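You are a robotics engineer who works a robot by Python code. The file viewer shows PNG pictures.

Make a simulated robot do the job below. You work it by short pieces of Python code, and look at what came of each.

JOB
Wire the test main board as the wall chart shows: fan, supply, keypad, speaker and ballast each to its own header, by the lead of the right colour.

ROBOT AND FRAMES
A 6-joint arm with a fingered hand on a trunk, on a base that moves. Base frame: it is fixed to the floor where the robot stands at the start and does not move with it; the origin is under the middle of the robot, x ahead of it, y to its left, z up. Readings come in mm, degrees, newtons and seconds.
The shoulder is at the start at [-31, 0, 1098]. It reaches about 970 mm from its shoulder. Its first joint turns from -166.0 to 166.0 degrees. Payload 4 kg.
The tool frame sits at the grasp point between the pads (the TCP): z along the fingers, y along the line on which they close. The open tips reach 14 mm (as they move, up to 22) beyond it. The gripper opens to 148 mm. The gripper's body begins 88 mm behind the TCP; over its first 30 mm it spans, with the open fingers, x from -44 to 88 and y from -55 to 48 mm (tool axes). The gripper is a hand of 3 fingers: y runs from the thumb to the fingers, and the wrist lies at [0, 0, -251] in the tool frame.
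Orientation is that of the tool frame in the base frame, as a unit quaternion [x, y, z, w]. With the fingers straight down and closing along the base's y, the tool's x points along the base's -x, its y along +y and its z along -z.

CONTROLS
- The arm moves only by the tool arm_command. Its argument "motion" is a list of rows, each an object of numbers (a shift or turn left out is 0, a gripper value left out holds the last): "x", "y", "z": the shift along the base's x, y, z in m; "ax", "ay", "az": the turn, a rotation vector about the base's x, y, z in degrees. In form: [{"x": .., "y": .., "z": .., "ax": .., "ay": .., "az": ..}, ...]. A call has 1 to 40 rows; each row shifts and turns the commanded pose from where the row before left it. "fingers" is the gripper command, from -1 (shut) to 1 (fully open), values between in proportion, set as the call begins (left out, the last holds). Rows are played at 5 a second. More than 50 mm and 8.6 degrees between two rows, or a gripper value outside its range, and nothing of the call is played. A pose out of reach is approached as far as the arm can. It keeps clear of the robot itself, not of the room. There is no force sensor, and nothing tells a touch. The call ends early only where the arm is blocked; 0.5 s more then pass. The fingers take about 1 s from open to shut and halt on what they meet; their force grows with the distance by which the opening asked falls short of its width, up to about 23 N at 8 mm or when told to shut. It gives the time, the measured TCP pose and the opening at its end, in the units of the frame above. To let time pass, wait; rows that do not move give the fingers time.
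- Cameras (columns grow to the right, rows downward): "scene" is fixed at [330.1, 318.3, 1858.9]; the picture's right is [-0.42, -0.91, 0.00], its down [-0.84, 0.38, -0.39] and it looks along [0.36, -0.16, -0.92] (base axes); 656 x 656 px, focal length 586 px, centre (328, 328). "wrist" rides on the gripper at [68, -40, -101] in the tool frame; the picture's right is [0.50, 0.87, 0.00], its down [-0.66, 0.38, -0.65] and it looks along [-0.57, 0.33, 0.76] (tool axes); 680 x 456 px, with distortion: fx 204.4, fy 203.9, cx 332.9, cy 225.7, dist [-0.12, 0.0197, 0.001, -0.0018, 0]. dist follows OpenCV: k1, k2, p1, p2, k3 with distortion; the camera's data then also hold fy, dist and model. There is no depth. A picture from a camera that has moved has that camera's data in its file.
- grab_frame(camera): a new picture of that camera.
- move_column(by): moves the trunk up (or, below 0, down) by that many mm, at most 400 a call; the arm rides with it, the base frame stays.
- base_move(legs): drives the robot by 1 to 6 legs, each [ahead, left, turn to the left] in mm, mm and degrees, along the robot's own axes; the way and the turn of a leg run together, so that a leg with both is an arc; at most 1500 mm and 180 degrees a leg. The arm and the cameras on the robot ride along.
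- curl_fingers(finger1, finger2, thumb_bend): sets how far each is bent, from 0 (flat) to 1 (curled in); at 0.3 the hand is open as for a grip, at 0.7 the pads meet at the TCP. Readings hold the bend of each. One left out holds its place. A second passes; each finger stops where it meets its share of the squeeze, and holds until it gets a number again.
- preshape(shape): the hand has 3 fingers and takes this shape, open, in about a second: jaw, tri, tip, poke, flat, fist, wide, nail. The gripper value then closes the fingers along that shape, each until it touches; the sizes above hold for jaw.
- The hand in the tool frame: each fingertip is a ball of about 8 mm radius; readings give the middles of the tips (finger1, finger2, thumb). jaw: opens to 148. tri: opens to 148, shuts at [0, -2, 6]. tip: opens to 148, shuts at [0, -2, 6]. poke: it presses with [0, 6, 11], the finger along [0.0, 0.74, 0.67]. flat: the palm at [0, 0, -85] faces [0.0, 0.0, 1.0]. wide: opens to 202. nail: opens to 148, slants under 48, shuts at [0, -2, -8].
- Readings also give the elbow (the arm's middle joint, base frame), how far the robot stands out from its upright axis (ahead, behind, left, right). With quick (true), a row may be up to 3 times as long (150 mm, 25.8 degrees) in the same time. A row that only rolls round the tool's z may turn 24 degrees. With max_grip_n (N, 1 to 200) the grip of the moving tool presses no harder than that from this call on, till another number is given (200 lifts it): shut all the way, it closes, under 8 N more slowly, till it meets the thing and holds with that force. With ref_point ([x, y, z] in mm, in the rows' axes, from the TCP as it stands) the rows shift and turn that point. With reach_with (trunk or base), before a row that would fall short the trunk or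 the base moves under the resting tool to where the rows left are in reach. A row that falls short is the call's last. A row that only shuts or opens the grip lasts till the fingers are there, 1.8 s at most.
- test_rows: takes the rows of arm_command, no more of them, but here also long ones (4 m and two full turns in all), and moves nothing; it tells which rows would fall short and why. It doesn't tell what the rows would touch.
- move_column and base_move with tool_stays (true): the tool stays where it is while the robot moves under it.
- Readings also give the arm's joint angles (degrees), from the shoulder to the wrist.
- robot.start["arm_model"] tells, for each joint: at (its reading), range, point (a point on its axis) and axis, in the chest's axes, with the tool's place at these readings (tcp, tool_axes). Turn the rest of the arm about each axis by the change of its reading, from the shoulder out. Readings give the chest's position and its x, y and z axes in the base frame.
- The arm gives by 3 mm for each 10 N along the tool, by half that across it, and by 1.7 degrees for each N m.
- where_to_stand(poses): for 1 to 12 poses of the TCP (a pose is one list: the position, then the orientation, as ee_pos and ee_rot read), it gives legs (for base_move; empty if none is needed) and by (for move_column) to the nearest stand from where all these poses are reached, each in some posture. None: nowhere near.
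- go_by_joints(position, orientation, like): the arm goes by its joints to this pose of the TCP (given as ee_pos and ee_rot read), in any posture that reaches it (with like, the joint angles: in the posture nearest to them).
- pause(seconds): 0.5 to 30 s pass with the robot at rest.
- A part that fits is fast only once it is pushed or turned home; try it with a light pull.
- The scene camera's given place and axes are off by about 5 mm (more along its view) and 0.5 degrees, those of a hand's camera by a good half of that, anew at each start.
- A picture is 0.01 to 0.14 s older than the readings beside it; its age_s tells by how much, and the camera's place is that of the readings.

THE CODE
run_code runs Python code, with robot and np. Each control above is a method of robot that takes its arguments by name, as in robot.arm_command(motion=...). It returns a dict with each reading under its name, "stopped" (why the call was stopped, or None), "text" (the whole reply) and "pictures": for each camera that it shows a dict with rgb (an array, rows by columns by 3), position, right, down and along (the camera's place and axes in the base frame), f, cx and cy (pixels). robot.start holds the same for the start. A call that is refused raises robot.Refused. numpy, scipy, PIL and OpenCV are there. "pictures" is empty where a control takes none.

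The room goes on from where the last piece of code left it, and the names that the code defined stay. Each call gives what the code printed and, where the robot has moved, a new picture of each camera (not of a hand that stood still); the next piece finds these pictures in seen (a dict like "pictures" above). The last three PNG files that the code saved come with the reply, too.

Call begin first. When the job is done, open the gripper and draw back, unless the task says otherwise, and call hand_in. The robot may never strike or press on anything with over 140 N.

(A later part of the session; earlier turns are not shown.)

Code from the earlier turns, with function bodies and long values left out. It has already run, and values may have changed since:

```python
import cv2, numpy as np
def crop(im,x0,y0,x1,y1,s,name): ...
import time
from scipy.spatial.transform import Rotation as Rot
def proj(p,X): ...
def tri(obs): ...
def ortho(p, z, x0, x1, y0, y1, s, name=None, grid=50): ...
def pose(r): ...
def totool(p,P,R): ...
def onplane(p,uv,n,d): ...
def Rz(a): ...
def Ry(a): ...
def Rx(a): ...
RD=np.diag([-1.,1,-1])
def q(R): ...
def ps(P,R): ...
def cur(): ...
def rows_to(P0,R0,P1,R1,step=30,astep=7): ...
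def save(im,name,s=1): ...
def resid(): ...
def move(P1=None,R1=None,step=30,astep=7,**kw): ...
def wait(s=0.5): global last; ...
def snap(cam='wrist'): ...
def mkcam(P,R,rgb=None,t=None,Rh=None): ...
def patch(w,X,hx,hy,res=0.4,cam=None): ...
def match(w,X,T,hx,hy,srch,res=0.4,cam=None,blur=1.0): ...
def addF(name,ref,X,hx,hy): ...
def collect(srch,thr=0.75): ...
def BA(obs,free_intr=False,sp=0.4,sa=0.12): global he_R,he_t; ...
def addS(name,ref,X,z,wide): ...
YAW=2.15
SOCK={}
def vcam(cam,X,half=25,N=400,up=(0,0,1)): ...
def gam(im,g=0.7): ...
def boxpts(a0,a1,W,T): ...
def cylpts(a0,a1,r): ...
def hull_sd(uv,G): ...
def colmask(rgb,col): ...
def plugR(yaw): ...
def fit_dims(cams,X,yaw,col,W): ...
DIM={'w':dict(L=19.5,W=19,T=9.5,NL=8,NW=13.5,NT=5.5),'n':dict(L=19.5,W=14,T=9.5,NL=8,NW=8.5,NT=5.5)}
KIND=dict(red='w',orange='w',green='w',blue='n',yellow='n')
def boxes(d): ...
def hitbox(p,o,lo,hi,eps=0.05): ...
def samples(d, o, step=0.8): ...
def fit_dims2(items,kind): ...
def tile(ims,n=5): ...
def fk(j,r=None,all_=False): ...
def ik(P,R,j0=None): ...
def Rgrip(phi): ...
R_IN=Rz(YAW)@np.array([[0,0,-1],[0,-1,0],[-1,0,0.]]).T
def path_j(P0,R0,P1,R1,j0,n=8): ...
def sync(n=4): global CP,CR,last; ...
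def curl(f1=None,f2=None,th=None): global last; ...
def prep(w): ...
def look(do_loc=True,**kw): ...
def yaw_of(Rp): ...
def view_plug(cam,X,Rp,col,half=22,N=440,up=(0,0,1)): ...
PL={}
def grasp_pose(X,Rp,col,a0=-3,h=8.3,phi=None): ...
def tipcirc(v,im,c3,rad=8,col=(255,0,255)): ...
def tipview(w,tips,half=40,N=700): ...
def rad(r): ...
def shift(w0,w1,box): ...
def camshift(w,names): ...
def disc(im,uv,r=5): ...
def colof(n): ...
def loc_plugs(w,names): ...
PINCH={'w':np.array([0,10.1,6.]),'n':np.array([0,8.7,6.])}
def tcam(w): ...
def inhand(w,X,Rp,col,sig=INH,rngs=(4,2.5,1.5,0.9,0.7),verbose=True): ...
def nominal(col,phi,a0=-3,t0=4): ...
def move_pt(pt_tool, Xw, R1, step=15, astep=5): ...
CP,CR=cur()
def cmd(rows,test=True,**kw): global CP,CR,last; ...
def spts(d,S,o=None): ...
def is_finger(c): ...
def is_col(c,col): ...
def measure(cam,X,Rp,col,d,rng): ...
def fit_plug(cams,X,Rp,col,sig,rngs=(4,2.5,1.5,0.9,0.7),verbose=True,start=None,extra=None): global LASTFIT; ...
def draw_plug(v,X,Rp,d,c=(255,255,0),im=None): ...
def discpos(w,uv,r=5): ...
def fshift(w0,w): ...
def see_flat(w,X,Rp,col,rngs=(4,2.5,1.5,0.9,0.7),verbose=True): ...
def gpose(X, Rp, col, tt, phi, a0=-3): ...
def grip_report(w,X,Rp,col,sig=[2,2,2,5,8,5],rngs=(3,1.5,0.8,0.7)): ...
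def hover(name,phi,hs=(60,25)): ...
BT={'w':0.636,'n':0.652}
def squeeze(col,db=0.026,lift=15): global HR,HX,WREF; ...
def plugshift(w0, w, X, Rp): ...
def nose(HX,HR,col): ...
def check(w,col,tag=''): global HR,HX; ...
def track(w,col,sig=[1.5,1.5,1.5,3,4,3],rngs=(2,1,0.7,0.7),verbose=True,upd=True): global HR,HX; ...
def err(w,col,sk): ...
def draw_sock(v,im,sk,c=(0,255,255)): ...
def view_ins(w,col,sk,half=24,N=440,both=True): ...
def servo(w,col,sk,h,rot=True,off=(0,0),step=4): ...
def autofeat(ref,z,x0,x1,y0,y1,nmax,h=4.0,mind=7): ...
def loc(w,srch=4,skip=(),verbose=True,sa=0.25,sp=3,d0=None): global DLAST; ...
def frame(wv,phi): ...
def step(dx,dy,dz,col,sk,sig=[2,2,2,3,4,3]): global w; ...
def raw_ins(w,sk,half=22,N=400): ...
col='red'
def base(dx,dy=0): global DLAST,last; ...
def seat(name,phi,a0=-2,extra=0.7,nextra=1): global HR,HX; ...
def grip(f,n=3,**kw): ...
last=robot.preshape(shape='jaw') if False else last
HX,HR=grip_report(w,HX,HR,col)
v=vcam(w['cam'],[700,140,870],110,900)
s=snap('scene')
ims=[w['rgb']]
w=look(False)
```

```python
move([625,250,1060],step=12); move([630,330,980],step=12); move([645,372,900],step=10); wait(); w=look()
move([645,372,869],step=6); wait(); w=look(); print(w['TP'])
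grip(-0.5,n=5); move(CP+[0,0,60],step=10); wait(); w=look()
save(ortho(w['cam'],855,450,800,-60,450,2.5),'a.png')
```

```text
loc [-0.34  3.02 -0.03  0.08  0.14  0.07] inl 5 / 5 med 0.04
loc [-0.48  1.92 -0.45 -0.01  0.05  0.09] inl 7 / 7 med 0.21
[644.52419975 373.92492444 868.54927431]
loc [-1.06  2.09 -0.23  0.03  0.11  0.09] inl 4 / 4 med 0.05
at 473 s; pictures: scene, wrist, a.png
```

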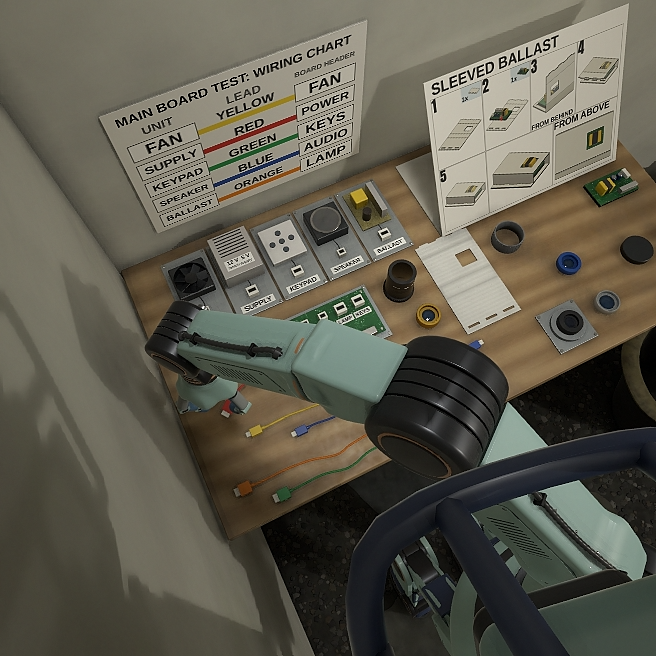

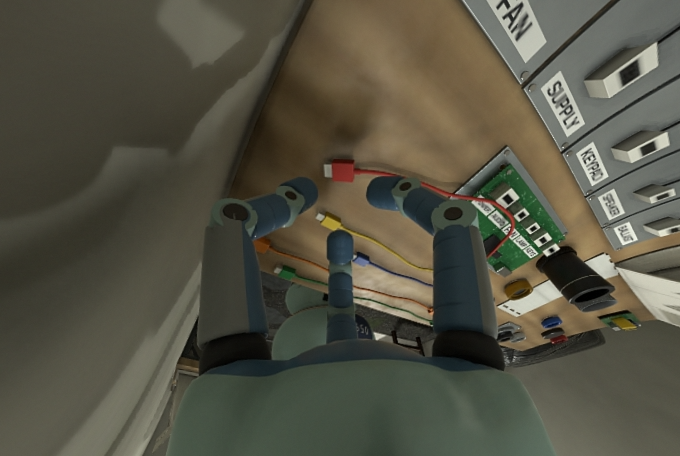

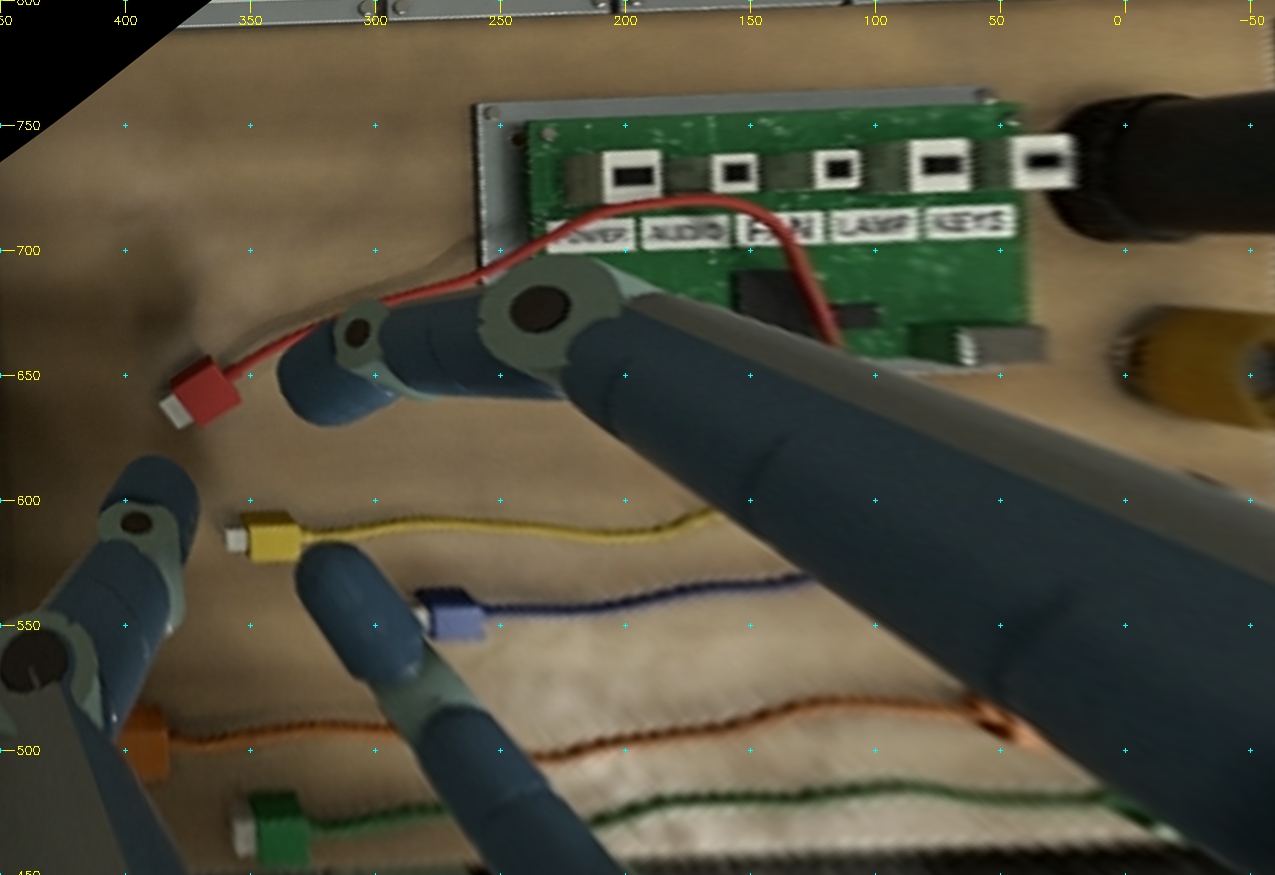

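```python
X,Rp=see_flat(w,np.array([644,368.]),Rz(122),col); X=X-w['d'][:3]
last=robot.preshape(shape='nail') if False else last
move(CP+[0,-50,0])
last=robot.preshape(shape='nail'); grip(-0.55,n=8); wait(1); print(last['gripper_width'],last['fingertips'])
Pg,Rg=gpose(X,Rp,col,0,0,a0=0); Pg=Pg+[0,0,-14]   # nail tips are 14 mm nearer the palm
move(Pg+[0,0,30],Rg); 
for tt in (12,7):
    move(Pg+[0,0,tt],Rg,step=5); wait(); w=look(False); X,Rp=see_flat(w,X,Rp,col,(2.5,1.5,1,0.7)); Pg,Rg=gpose(X,Rp,col,0,0,a0=0); Pg=Pg+[0,0,-14]
w0=w; Xh,Rh=X,Rp
for i in range(7):
    move(CP+[0,0,-1]); wait(); w=look(False); s1,s2=shift(w0,w,(392,186,414,206)),shift(w0,w,(331,240,349,270))
    Xh,Rh=fit_plug(w['cam'],Xh,Rp,col,[2,2,2,3,3,3],rngs=(1.5,0.8),verbose=False)
    print(i,s1,s2,(Xh-X).round(1),'tips in plug',((CP+np.array(last['fingertips'])@CR.T-Xh)@Rh).round(1).tolist())
    if (Xh-X)[2]<-1.8: break
save(tipview(w,last['fingertips'],40,700),'a.png')
```

```text
plug fit [ 0.38  0.15  0.1  -0.02  0.01  1.24] n 113 inl 89 med px 0.22
  flat [643.7 368.2 854.1] 123.2
33.6 [[21.4, 11.6, -7.6], [-21.7, 11.9, -7.6], [-0.1, -24.7, -7.9]]
off by [ 0.7 -3.5  2.3  1.8  0.4 -0.6]
off by [ 0.1 -3.7  2.9  2.1 -0.1 -0.2]
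plug fit [ 1.31 -0.63  0.8   0.01  0.01 -3.84] n 68 inl 42 med px 0.34
  flat [644.5 367.6 854.8] 119.4
off by [-0.1 -2.3  2.3  2.1 -0.8 -0.1]
plug fit [ 0.2   0.8  -0.11  0.    0.01 -1.69] n 80 inl 53 med px 0.28
  flat [643.7 367.4 853.9] 117.7
off by [ 0.6 -1.9  2.5  2.1 -0.6 -0.1]
0 [-0.07  0.02] [0.05 0.1 ] [-0.2 -0.4  0.1] tips in plug [[-2.1, -22.5, 6.6], [-1.7, 20.6, 6.0], [34.4, -1.5, 8.7]]
off by [ 1.  -2.7  2.9  1.9 -0.6 -0.2]
1 [-0.08  0.03] [-0.06  0.19] [ 0.5 -0.2  0.6] tips in plug [[-1.5, -21.9, 5.1], [-1.8, 21.2, 4.6], [34.7, -0.3, 7.0]]
off by [ 0.3 -1.9  2.6  1.9 -0.5 -0.3]
2 [-0.08  0.02] [-0.36  0.49] [ 0.3 -0.3  1.3] tips in plug [[-1.4, -22.0, 3.3], [-1.8, 21.1, 3.0], [34.7, -0.4, 5.5]]
off by [ 0.2 -2.   0.4  1.8 -0.2 -0.2]
3 [-0.09  0.03] [-0.27  0.8 ] [ 0.8 -0.2  1.2] tips in plug [[-1.3, -21.6, 2.6], [-1.6, 21.5, 1.8], [35.0, -0.1, 4.7]]
off by [ 0.1 -2.3  1.6  1.7 -0.3 -0.2]
4 [-0.09  0.02] [-0.37  0.89] [1.1 0.3 1.1] tips in plug [[-1.3, -21.1, 1.8], [-1.9, 22.0, 0.9], [34.7, 0.7, 3.9]]
off by [ 0.4 -2.   1.8  1.7 -0.3 -0.1]
5 [-0.21  0.12] [-0.7   1.24] [1.1 0.3 0.7] tips in plug [[-1.3, -21.1, 1.2], [-2.0, 22.0, 1.5], [34.7, 0.9, 2.8]]
off by [ 0.3 -1.9  2.7  1.7 -0.3 -0.2]
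6 [-0.12  0.14] [0.01 1.49] [1.2 0.7 0.2] tips in plug [[-1.4, -20.8, 0.6], [-2.4, 22.3, 1.0], [34.5, 1.4, 2.3]]
at 491 s; pictures: scene, wrist, a.png
```

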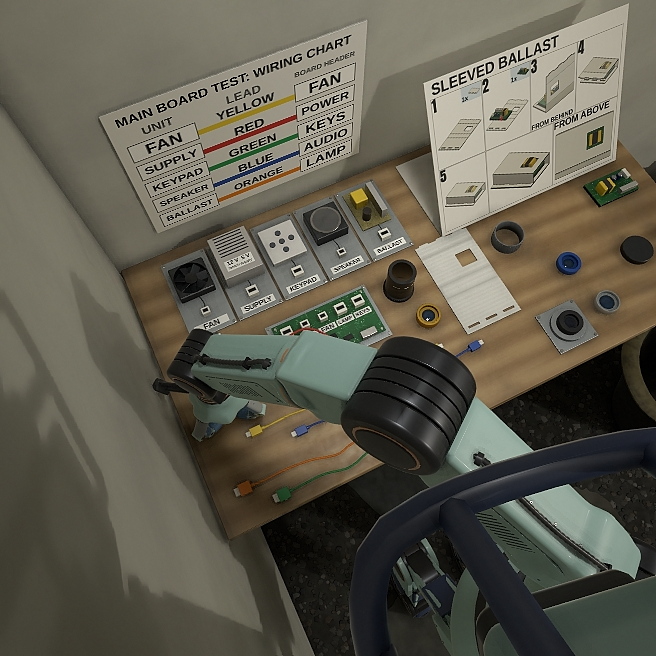

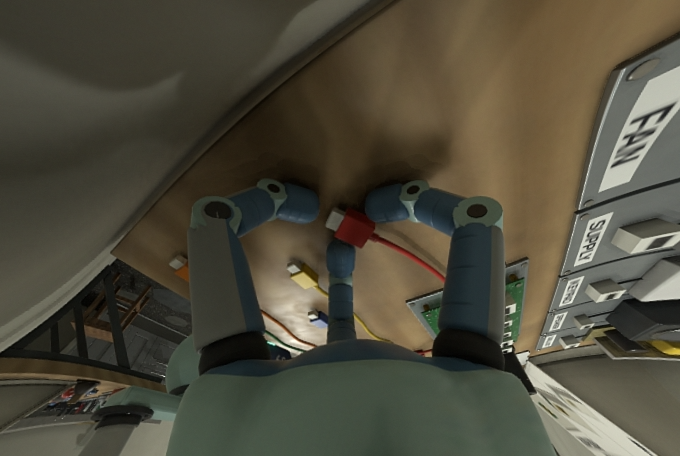

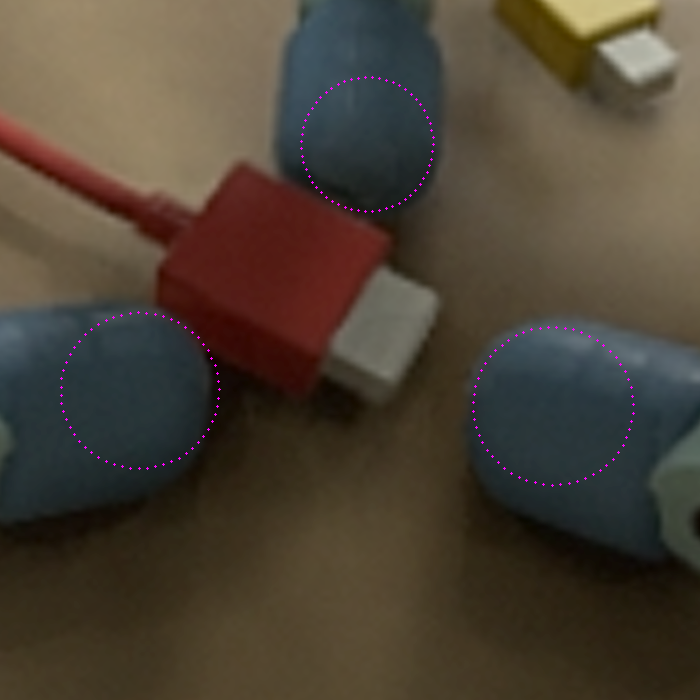

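```python
move(CP+[0,-3,25],step=8); move(CP+[0,-60,30],step=15); wait(); print(resid().round(1))
# spheres on the hand, tool frame: (x,y,z,r)
def hand_spheres():
    S=[(75,-48,-106,17),(55,-35,-120,14),(0,0,-115,54),(0,0,-170,50),(0,0,-251,75)]
    for t in last['fingertips']:
        t=np.array(t); r=np.hypot(*t[:2]); 
        S.append((*t,7))
    for u,t in zip(([0.866,0.5],[-0.866,0.5],[0,-1]),last['fingertips']):
        r=float(np.dot(u,t[:2])); pr=np.clip(43+0.45*r,30,75); S.append((u[0]*pr,u[1]*pr,-40,9))
    return np.array(S,float)
def clearance(P,R,S=None):
    S=hand_spheres() if S is None else S; X=S[:,:3]@R.T+P; r=S[:,3]; out={}
    out['wall']=((441+0.0375*(X[:,0]-440)+5-X[:,1])-r).min()
    out['back']=((985-0.0375*(X[:,1]-460)-X[:,0])-r).min()
    dxy=np.hypot(X[:,0]-735,X[:,1]+5)-29; out['tube']=(np.hypot(np.maximum(dxy,0),np.maximum(X[:,2]-925,0))-r).min()
    def bx(lo,hi): return (np.linalg.norm(np.maximum(np.maximum(np.array(lo)-X,X-np.array(hi)),0),axis=1)-r).min()
    out['supply']=bx([864,208,850],[960,292,892]); out['sign']=bx([790,-600,850],[1000,-135,1200]); out['ring']=bx([625,-52,850],[680,0,868])
    return out
_cmd0=cmd
def cmd(rows,test=True,clear=True,**kw):
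    if clear:
        P,R=CP.copy(),CR.copy(); S=hand_spheres(); c0=clearance(P,R,S)
        for w_ in rows:
            P=P+1000*np.array([w_.get('x',0),w_.get('y',0),w_.get('z',0)]); R=Rot.from_rotvec([w_.get('ax',0),w_.get('ay',0),w_.get('az',0)],degrees=True).as_matrix()@R
            for k,v in clearance(P,R,S).items():
                if v<5 and v<c0[k]-0.01: raise RuntimeError('clearance %s %.0f at %s'%(k,v,P.round(0)))
    return _cmd0(rows,test,**kw)
print(clearance(Pg,Rg)); print(clearance(CP,CR))
last=robot.preshape(shape='jaw') if clearance(CP,CR)['wall']>45 else last
grip(-0.55,n=8); print(last['shape'],last['fingertips'])
```

```text
[-0.6 -0.8 -1.3  0.  -0.1  0.3]
{'wall': np.float64(-15.579722166424062), 'back': np.float64(274.0935528219518), 'tube': np.float64(311.9771514793074), 'supply': np.float64(180.76383644536546), 'sign': np.float64(458.1428776336337), 'ring': np.float64(321.85338497188405)}
{'wall': np.float64(46.01732018587279), 'back': np.float64(275.9148215577916), 'tube': np.float64(260.48483905672816), 'supply': np.float64(169.81385635480953), 'sign': np.float64(397.9556819569162), 'ring': np.float64(267.6095987309105)}
jaw [[21.5, 12.4, 6.1], [-21.4, 11.7, 6.2], [-0.1, -25.1, 6.0]]
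at 499 s; pictures: scene, wrist
```

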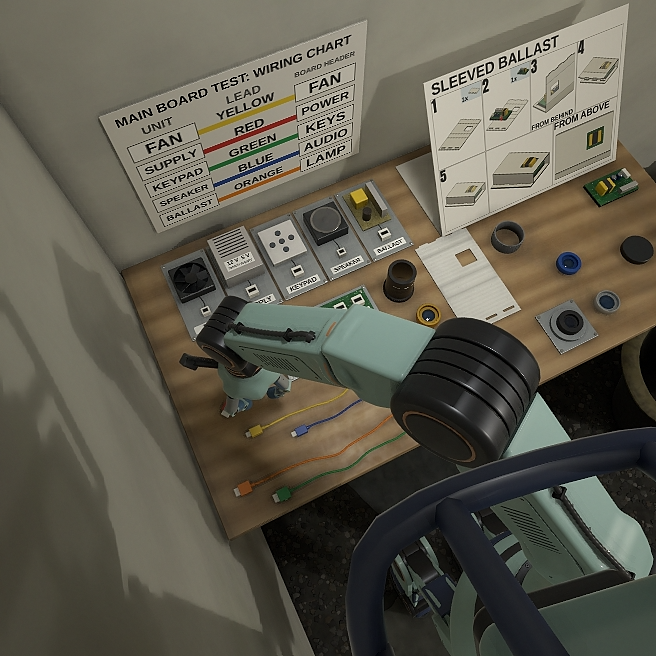

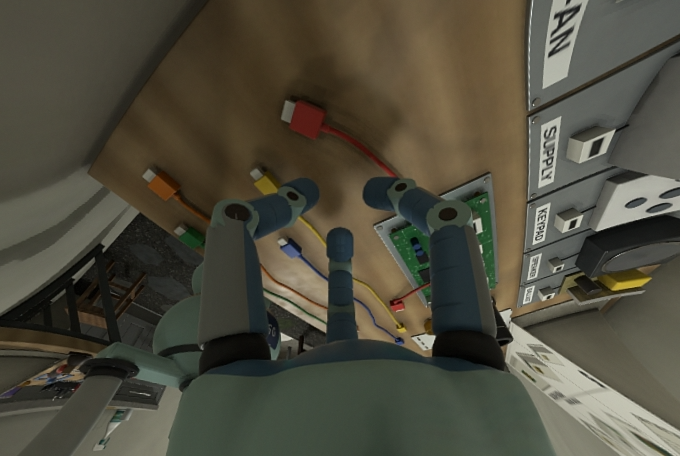

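```python
curl(0.6,0.6,0.8); curl(th=1.0); wait(1); print(last['fingertips'])
PL['redL']=(X,Rz(123))
Pg,Rg=gpose(*PL['redL'],'red',50,52); print(path_j(CP,CR,Pg,Rg,last['joint angles'],20)[0].round(0))
w=hover('redL',52,(50,22))
save(view_plug(w['cam'],*PL['redL'],'red',40),'a.png')
```

```text
[[21.7, 13.0, 6.0], [-22.8, 13.3, 6.5], [-0.3, 24.0, -20.7]]
[-16.  47.   0.  78.  49.  74.  48.]
plug fit [ 0.48  2.34 -0.19 -0.    0.01 -1.2 ] n 78 inl 39 med px 0.38
  flat [641.5 366.5 853.8] 121.8
[-16.2, 49.6, 0.0, 77.6, 49.8, 71.9, 45.4]
at 507 s; pictures: scene, wrist, a.png
```

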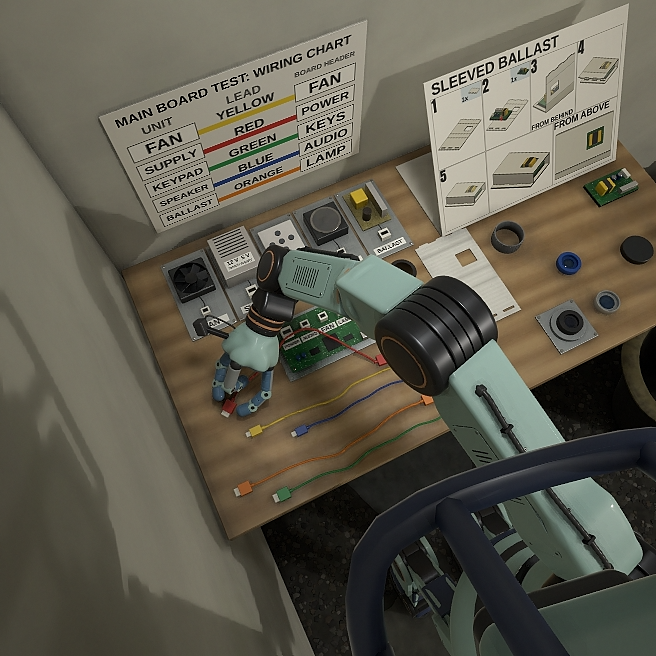

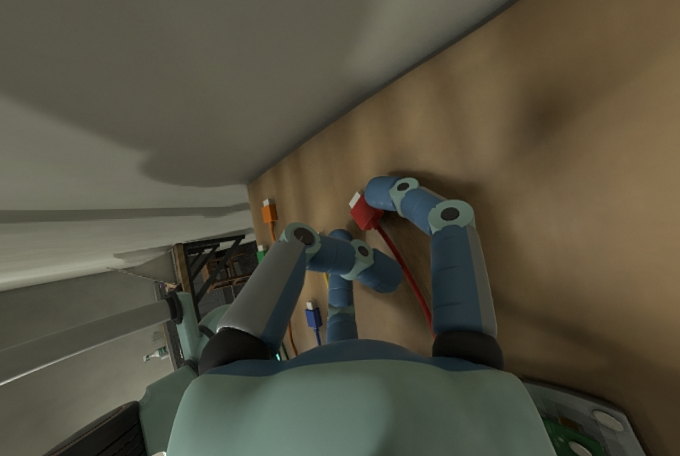

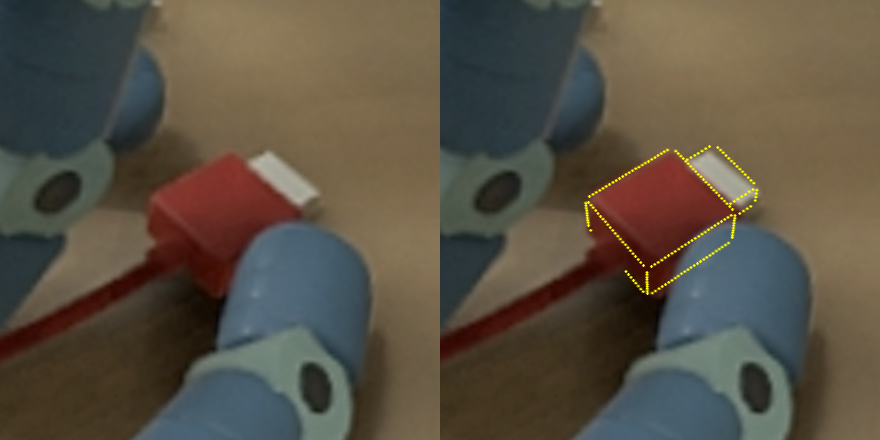

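```python
print(last['bend'],last['fingertips'])
X,Rp=fit_plug(w['cam'],*PL['redL'],col,[3,3,1.5,10,10,8]); print(X.round(1),Rot.from_matrix(Rp).as_euler('ZYX',degrees=True).round(1))
ims=[view_plug(w['cam'],X,Rp,'red',30,400)]
curl(th=1.0); wait(2); print(last['bend'],last['fingertips']); w=look(False)
X,Rp=fit_plug(w['cam'],X,Rp,col,[3,3,1.5,10,10,8]); print(X.round(1),Rot.from_matrix(Rp).as_euler('ZYX',degrees=True).round(1))
ims.append(view_plug(w['cam'],X,Rp,'red',30,400)); save(np.vstack(ims),'a.png')
```

```text
[0.6, 0.6, 1.0] [[21.7, 13.0, 6.0], [-22.8, 13.3, 6.5], [0.1, 28.4, -38.8]]
plug fit [ 0.24  0.34  0.01 -9.93  8.42  0.95] n 98 inl 78 med px 0.17
[641.1 366.5 853.8] [122.    8.5  -9.9]
[0.6, 0.6, 1.0] [[21.7, 13.0, 6.0], [-22.8, 13.3, 6.5], [-0.4, 27.9, -37.2]]
plug fit [ 0.14  0.52 -0.28 -3.23 -0.28 -1.13] n 104 inl 66 med px 0.21
[640.7 366.4 853.4] [121.    8.  -13.3]
at 510 s; pictures: scene, wrist, a.png
```

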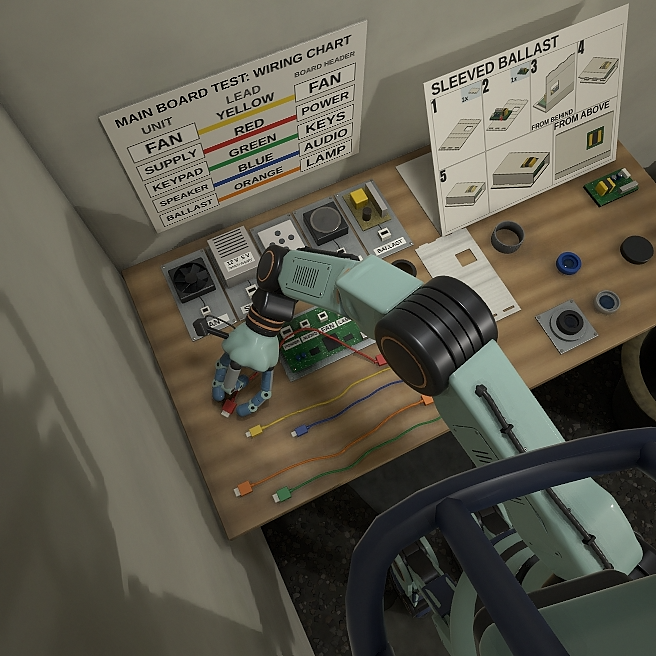

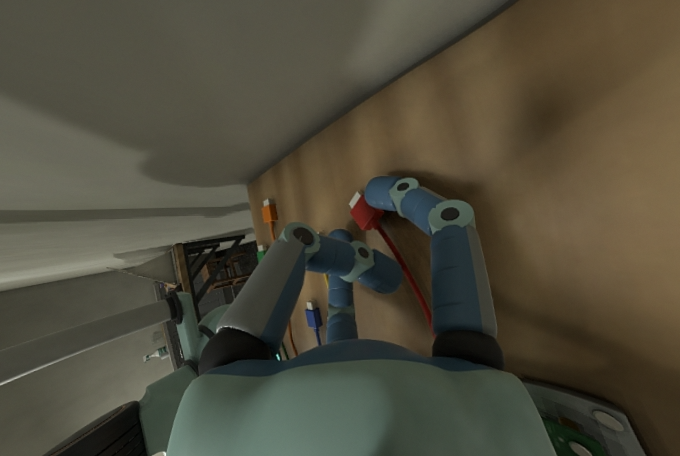

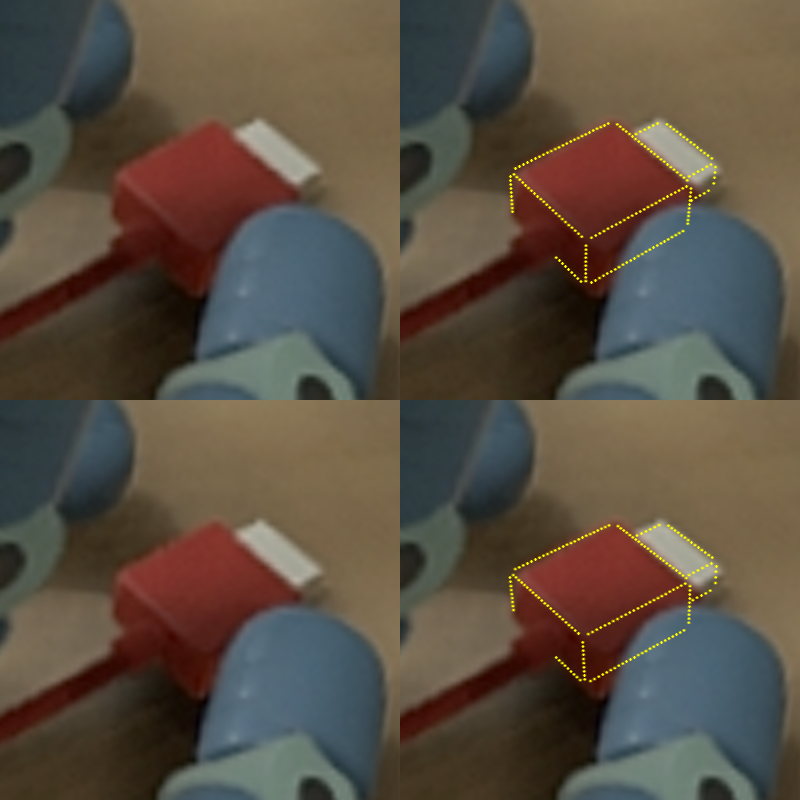

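```python
def eul(Rp): return Rot.from_matrix(Rp).as_euler('ZYX',degrees=True).round(1)
def lowest(X,Rp,col):
    d=DIM[KIND[col]]; p=np.vstack([boxpts(-d['L']/2,d['L']/2,d['W'],d['T']),boxpts(d['L']/2,d['L']/2+d['NL'],d['NW'],d['NT'])])
    return (p@Rp.T+X)[:,2].min()
def multi_fit(cams,X,Rp,col,sig=[4,4,4,12,12,10],ground=None,n=12,seed=0):
    rs=np.random.RandomState(seed); best=None
    ex=(lambda X,R:[(lowest(X,R,col)-ground)/0.8]) if ground else None
    for i in range(n):
        x=rs.randn(6)*np.array(sig)*[0.3,0.3,0.3,0.8,0.8,0.6]*(i>0)
        s0=(X+Rp@x[:3],Rp@Rot.from_rotvec(x[3:],degrees=True).as_matrix())
        X2,R2=fit_plug(cams,X,Rp,col,sig,rngs=(3,2,1.2,0.8,0.7),verbose=False,start=s0,extra=ex)
        sc=LASTFIT['inl']-0.5*np.sum((LASTFIT['x']/sig)**2)
        if best is None or sc>best[0]: best=(sc,X2,R2,LASTFIT['inl'],LASTFIT['n'])
    print('multi',best[1].round(1),eul(best[2]),best[3:],'lowest %.1f'%lowest(best[1],best[2],col))
    return best[1],best[2]
t0=time.time()
X,Rp=multi_fit(w['cam'],X+[0,0,2],Rp,col,ground=849.5); print(time.time()-t0)
save(view_plug(w['cam'],X,Rp,'red',22,500),'a.png')
```

```text
multi [643.6 366.8 856.4] [126.5  10.6  -2. ] (85, 96) lowest 849.5
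5.830207109451294
at 510 s; pictures: a.png
```

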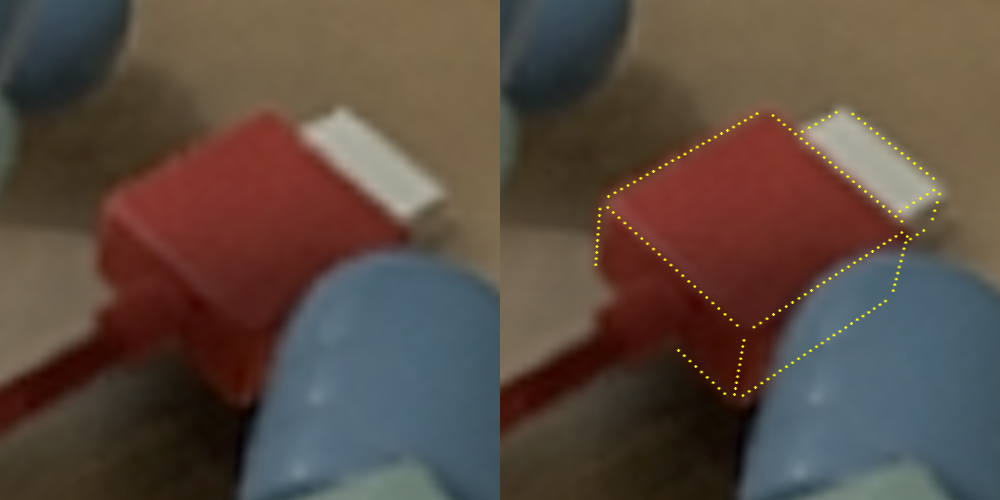

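```python
def fshift(w0,w):
    return shift(w0,w,(384,180,406,198)),shift(w0,w,(326,296,356,322))
def see(w,X,Rp,col,sig=[2,2,1,2,2,3],verbose=True):
    X,Rp=fit_plug(w['cam'],X,Rp,col,sig,rngs=(2.5,1.5,1,0.7),verbose=False)
    if verbose: print('  see',X.round(1),eul(Rp),LASTFIT['inl'],LASTFIT['n'])
    return X,Rp
def gpose2(X,Rp,col,zt,tilt,a0):
    # pinch point over the plug's point a0, at the height zt of the command frame
    Rt=Rz(yaw_of(Rp))@Rgrip(tilt).T; p=X+Rp@[a0,0,0]; p[2]=zt
    return p-Rt@PINCH[KIND[col]],Rt
def seat2(X,Rp,col,tilt,a0=-2.5,ground=849.5,nmax=8):
    global HX,HR
    b=BT[KIND[col]]; curl(b-0.022,b-0.022)
    for h in (17,11.5):
        move(*gpose2(X,Rp,col,ground+h,tilt,a0),step=5); wait(); w=look(False); X,Rp=see(w,X,Rp,col)
    Pg,Rg=gpose2(X,Rp,col,ground+11.5,tilt,a0)
    if np.linalg.norm((Pg-CP)[:2])>0.6:
        move(np.r_[Pg[:2],CP[2]],Rg); wait(); w=look(False); X,Rp=see(w,X,Rp,col)
    curl(b-0.004,b-0.004); wait(); w0=look(False); X,Rp=see(w0,X,Rp,col); ims=[tipview(w0,[],30,400)]
    for i in range(nmax):
        move(CP+[0,0,-0.8]); wait(); w=look(False); s1,s2=fshift(w0,w)
        X,Rp=see(w,X,Rp,col,verbose=False)
        print(i,s1,s2,X.round(1),eul(Rp),'tips in plug',((CP+np.array(last['fingertips'][:2])@CR.T-X)@Rp).round(1).tolist())
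        if np.abs(s1).max()>0.3 and np.abs(s2).max()>0.15 or np.abs(s1).max()>2.5: break
    HX,HR=CR.T@(X-CP),CR.T@Rp; ims.append(tipview(w,[],30,400))
    return ims
ims=seat2(X,Rp,col,46); ims+=squeeze(col,db=0.014); save(tile(ims,4),'a.png')
```

```text
see [644.6 367.6 856.5] [127.   12.   -2.2] 94 103
  see [645.2 366.6 857. ] [127.7  12.3  -0.7] 116 127
  see [645.7 367.8 856.8] [127.3  12.1  -1.1] 111 124
  see [645.7 367.8 857. ] [127.   12.7  -1.5] 107 115
0 [-0.01  0.01] [-0.03 -0.01] [645.4 367.8 857.3] [127.5  13.8  -1. ] tips in plug [[-4.8, -17.9, 1.3], [-3.3, 18.6, 2.8]]
1 [-0.28  1.26] [-0.1  -0.07] [643.7 367.8 857.3] [127.7  13.6  -0.9] tips in plug [[-6.2, -18.0, 0.8], [-4.0, 17.3, 1.8]]
2 [-1.34 -0.02] [0.15 0.67] [644.6 367.  857.2] [129.7  13.2  -0.7] tips in plug [[-3.7, -18.1, 0.9], [-4.1, 18.3, 0.8]]
X [ 1.2  7.7 10.6] phi 58.6 w [-1.    0.02  0.01] inl 95 / 102 tips in plug [[-4.2, -17.4, 2.0], [-4.0, 16.1, 2.2]]
[0.63, 0.65, 1.0] [[18.2, 9.3, 6.4], [-14.6, 7.4, 6.3]]
X [ 1.4  7.3 10.6] phi 59.2 w [-1.   -0.02  0.02] inl 100 / 105 tips in plug [[-4.1, -17.0, 0.6], [-4.3, 15.9, 2.0]]
at 524 s; pictures: scene, wrist, b.png, a.png
```

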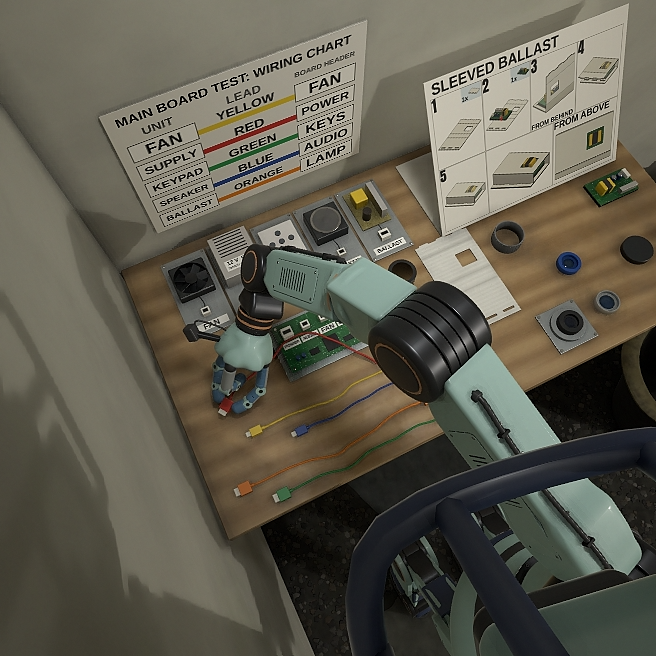

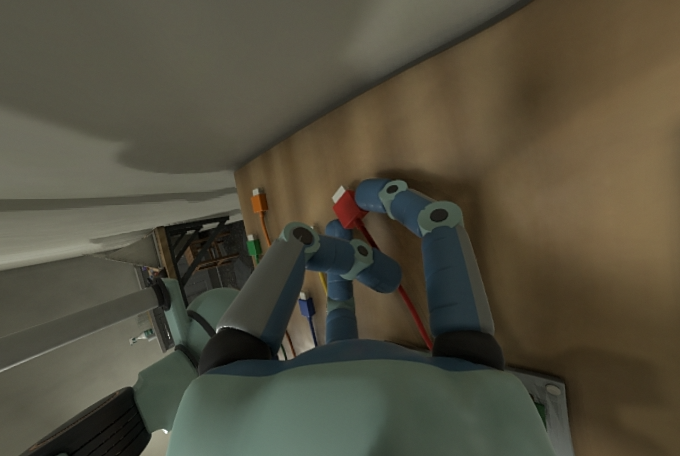

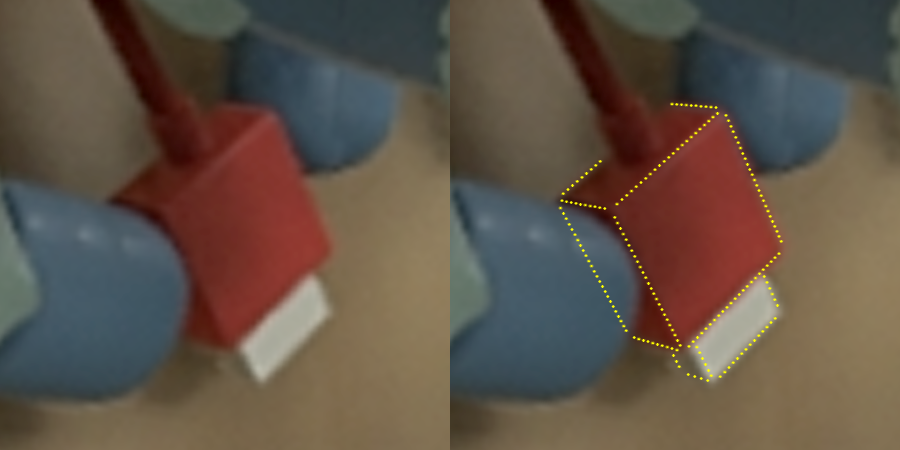

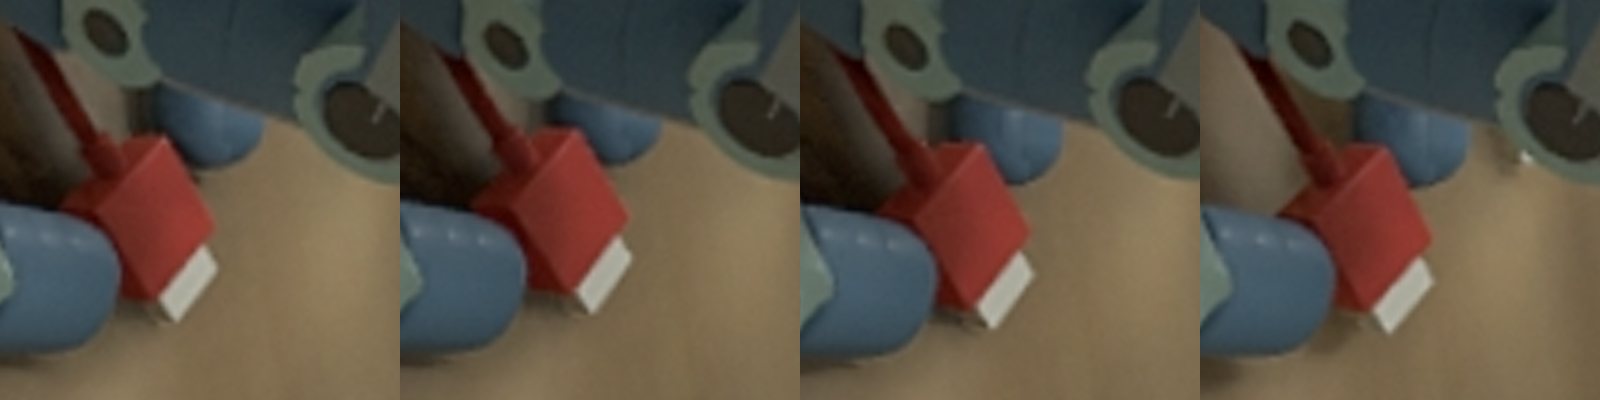

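```python
Rt=R_IN@HR.T
print(ik(SOCK['POWER']+[0,0,25],Rt,[-22,30,0,100,-60,20,70])[0].round(0))
move_pt(HX,np.array([660,325,905.]),Rz(-145)@RD,step=12,astep=4); wait(); w=look(False); track(w,col)
move_pt(HX,np.array([700,270,930.]),Rz(-90)@RD,step=12,astep=5); wait(); w=look(False); track(w,col)
sk='POWER'
move_pt(nose(HX,HR,col),SOCK[sk]+[0,0,22],R_IN@HR.T,step=10,astep=2.5); wait(); w=look(); track(w,col); err(w,col,sk); print(last['joint angles'])
ims=[view_ins(w,col,sk,35)]
servo(w,col,sk,8); w=look(skip=('s'+sk,)); track(w,col); err(w,col,sk); ims.append(view_ins(w,col,sk))
save(np.vstack(ims),'a.png')
```

```text
[-25.  27.   0. 111. -72.  17.  89.]
  X [ 1.5  6.6 10.5] phi 53.1 w [-1.   -0.02  0.03] inl 71 / 81 tips [[-4.4, -16.9, 0.2], [-4.3, 15.9, 1.9]]
  X [ 1.7  6.2 10. ] phi 50.2 w [-1.   -0.04  0.03] inl 88 / 94 tips [[-3.9, -16.8, 0.2], [-4.4, 16.1, 1.3]]
loc [-0.12  0.4  -1.35  0.04  0.06  0.11] inl 36 / 42 med 0.14
  X [ 1.4  5.9 10.3] phi 49.9 w [-1.   -0.04  0.02] inl 97 / 108 tips [[-4.5, -17.0, 0.2], [-5.0, 15.6, 1.5]]
  nose-mouth [-2.900e-01 -1.000e-02  2.025e+01] tilt [-0.6  0.3  0.2]
[-26.9, 23.9, 0.0, 118.8, -110.3, 21.9, 126.6]
loc [-0.35  0.16 -1.5  -0.06  0.23  0.33] inl 42 / 48 med 0.16
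  X [ 1.4  6.  10.2] phi 50.8 w [-1.   -0.04  0.01] inl 84 / 106 tips [[-4.5, -17.0, 0.2], [-4.8, 15.6, 1.3]]
  nose-mouth [-0.06 -0.39  7.93] tilt [-0.5 -0.7 -0.2]
at 537 s; pictures: scene, wrist, a.png
```

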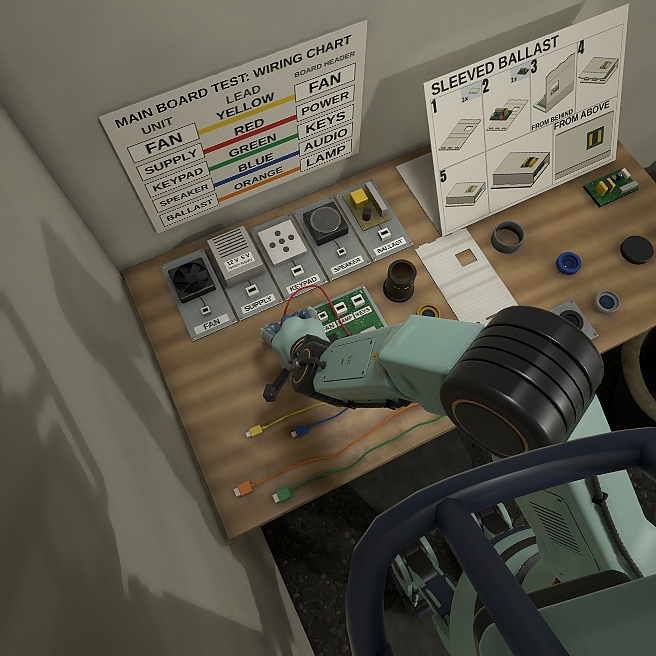

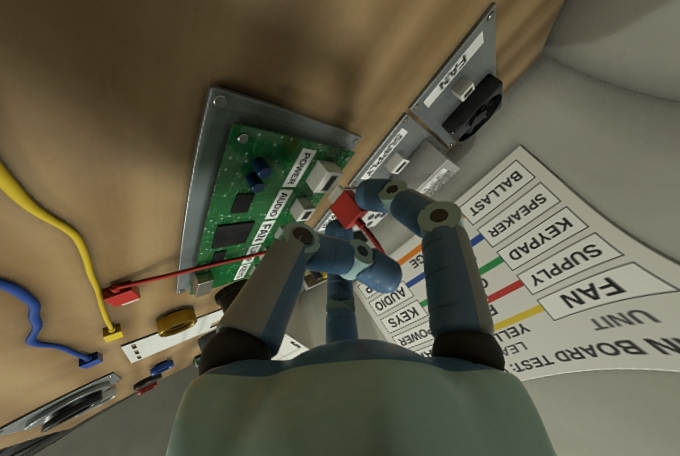

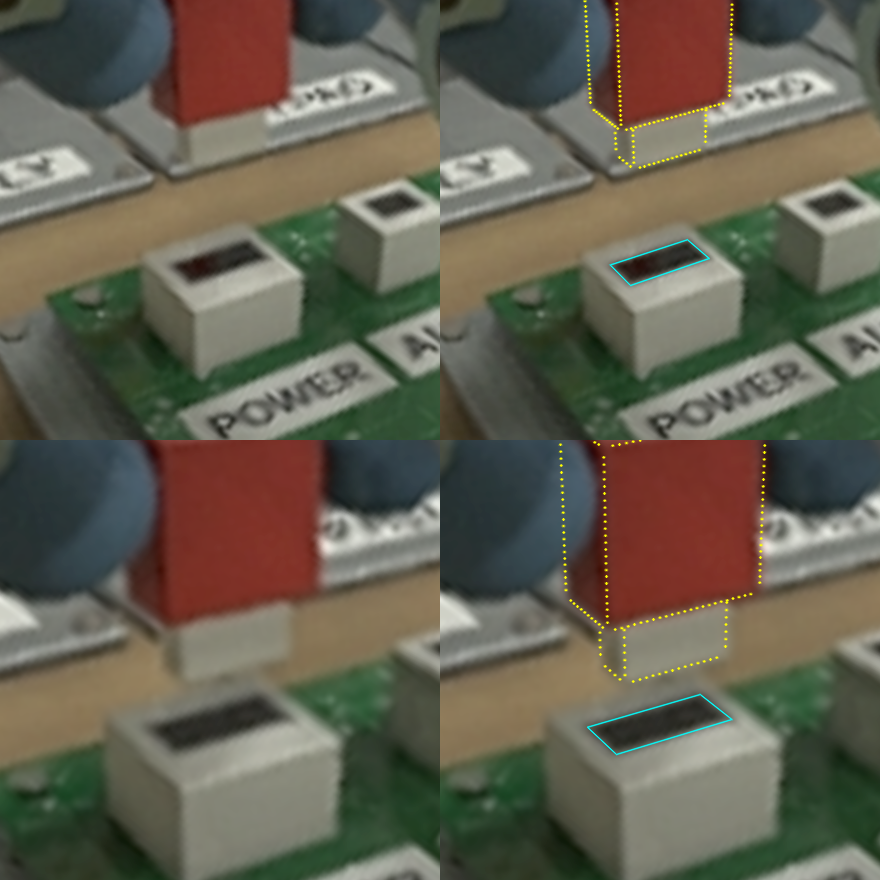

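```python
def plugshift(w0,w,X,Rp):
    c=tcam(w0); out=[]
    for p in ([6,0,5],[-8,0,5]):
        u=proj(c,X+Rp@np.array(p,float))[0].round().astype(int); out.append(shift(w0,w,(u[0]-12,u[1]-10,u[0]+12,u[1]+10)).tolist())
    out.append(shift(w0,w,(378,178,402,198)).tolist())
    return out
def obs(col,sk,sig=[1,1,1,2,3,2]):
    global w,WPREV
    WPREV=w; w=look(skip=('s'+sk,),verbose=False); sh=plugshift(WPREV,w,HX,HR); print('loc',w['d'].round(1),w['nf'],'shift',sh); track(w,col,sig=sig); e,a=err(w,col,sk)
    return Rz(-YAW)@e,np.array(sh)
ims=[];raws=[]
servo(w,col,sk,2.0); e,sh=obs(col,sk); ims.append(view_ins(w,col,sk,22,400,False)); raws.append(raw_ins(w,sk))
for i in range(3):
    move(CP+Rz(YAW)@[-e[0],-e[1],-0.9]); wait(); e,sh=obs(col,sk); ims.append(view_ins(w,col,sk,22,400,False)); raws.append(raw_ins(w,sk))
    if np.abs(sh).max()>0.45: break
save(np.vstack([np.hstack(raws),np.hstack(ims)]),'a.png')
```

```text
loc [-0.4  0.5 -0.4 -0.3 -0.   0.1] 41 shift [[0.34, 0.37], [-0.21, -0.17], [-0.03, 0.06]]
  X [ 1.5  5.8 10. ] phi 50.1 w [-1.   -0.03  0.02] inl 99 / 115 tips [[-4.4, -16.8, -0.1], [-4.8, 15.8, 1.3]]
  nose-mouth [-0.41  0.39  3.17] tilt [-0.1  0.5  0.2]
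loc [-1.3 -0.  -1.1 -0.3 -0.   0.1] 40 shift [[0.38, 0.35], [0.35, 0.21], [0.07, 0.03]]
  X [ 1.5  5.9 10. ] phi 51.1 w [-1.   -0.03  0.02] inl 89 / 101 tips [[-4.3, -16.9, -0.2], [-4.8, 15.8, 1.4]]
  nose-mouth [-0.52 -0.47  1.65] tilt [-0.  -0.5  0.5]
loc [-1.2  0.8 -1.6 -0.3 -0.1  0.1] 38 shift [[1.03, 0.29], [0.72, 0.26], [-0.09, 0.27]]
  X [1.4 6.2 9.7] phi 51.2 w [-1.   -0.01  0.01] inl 84 / 95 tips [[-4.3, -16.8, -0.4], [-4.1, 16.1, 1.0]]
  nose-mouth [0.2  0.33 0.72] tilt [-1.5 -0.7  1. ]
at 540 s; pictures: scene, wrist, a.png
```

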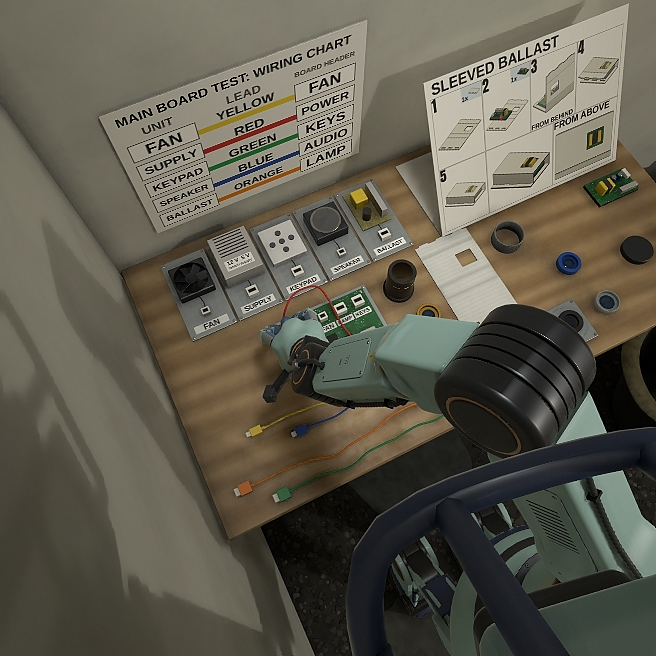

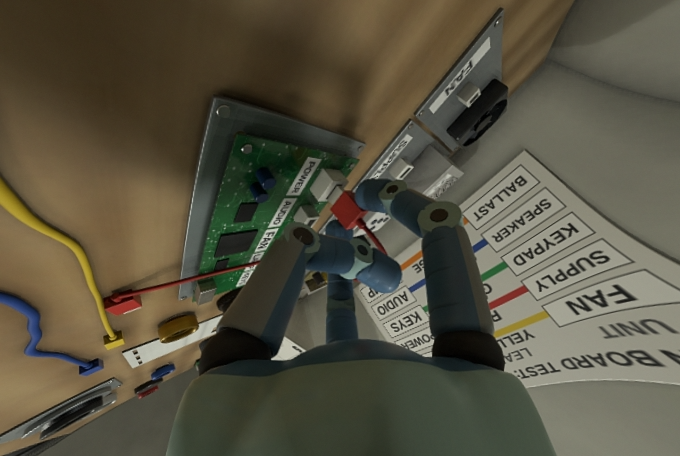

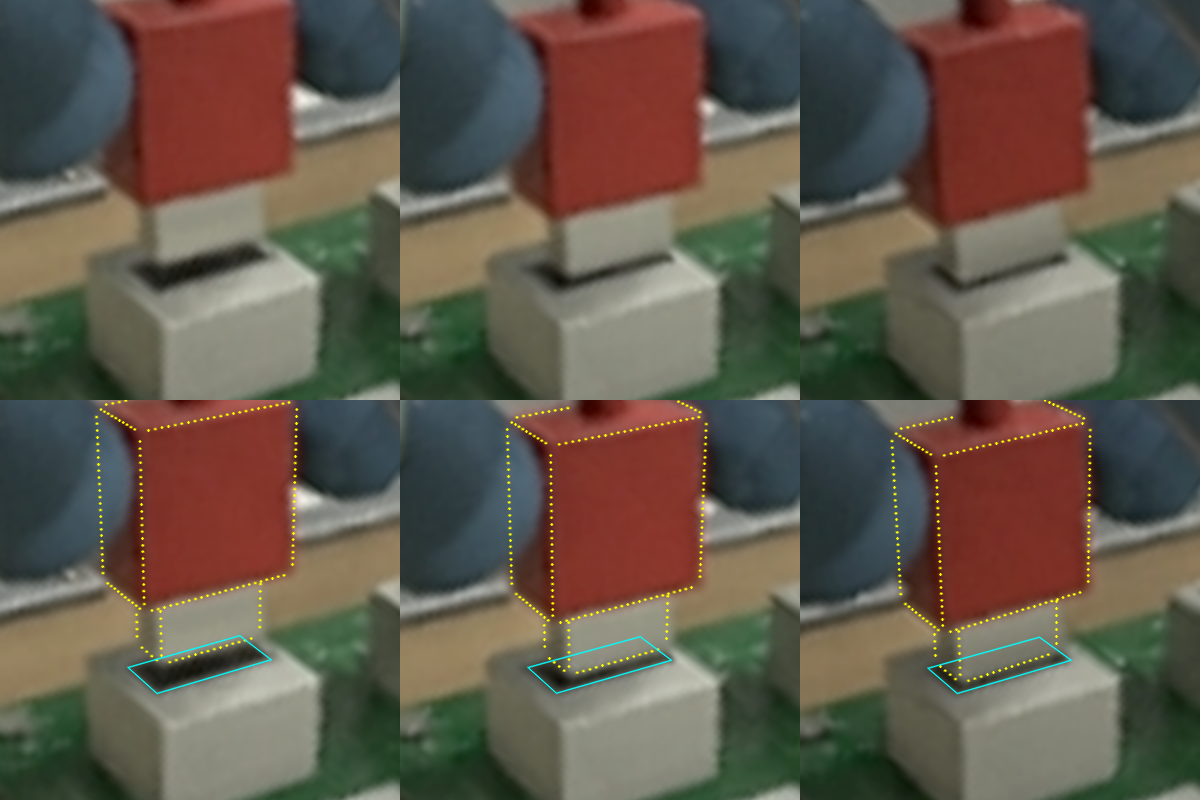

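```python
ims=[];raws=[]
for dd in [(-1.0,0.3,-0.2),(0,0,-1.0),(0,0,-1.0)]:
    move(CP+Rz(YAW)@dd); wait(); e,sh=obs(col,sk); ims.append(view_ins(w,col,sk,22,400,False)); raws.append(raw_ins(w,sk))
    if dd[0]==0 and np.abs(sh).max()>0.9: break
save(np.vstack([np.hstack(raws),np.hstack(ims)]),'a.png')
```

```text
loc [-1.   0.8 -1.3 -0.3 -0.1  0.1] 38 shift [[0.29, 0.3], [-0.15, -0.12], [-0.03, 0.04]]
  X [1.5 6.2 9.7] phi 53.1 w [-1. -0.  0.] inl 86 / 96 tips [[-4.5, -16.7, -0.5], [-4.0, 16.2, 0.9]]
  nose-mouth [-0.08  0.55  0.79] tilt [-1.9 -2.6  1.1]
loc [-1.1  0.8 -1.2 -0.3 -0.   0.1] 37 shift [[1.01, 0.19], [0.25, 0.82], [0.29, 0.34]]
  X [1.3 6.7 9.5] phi 53.2 w [-1.   -0.01 -0.  ] inl 88 / 96 tips [[-4.0, -16.9, -0.2], [-3.6, 16.0, 1.0]]
  nose-mouth [0.12 0.38 0.43] tilt [-1.8 -2.7  0.8]
at 543 s; pictures: scene, wrist, a.png
```

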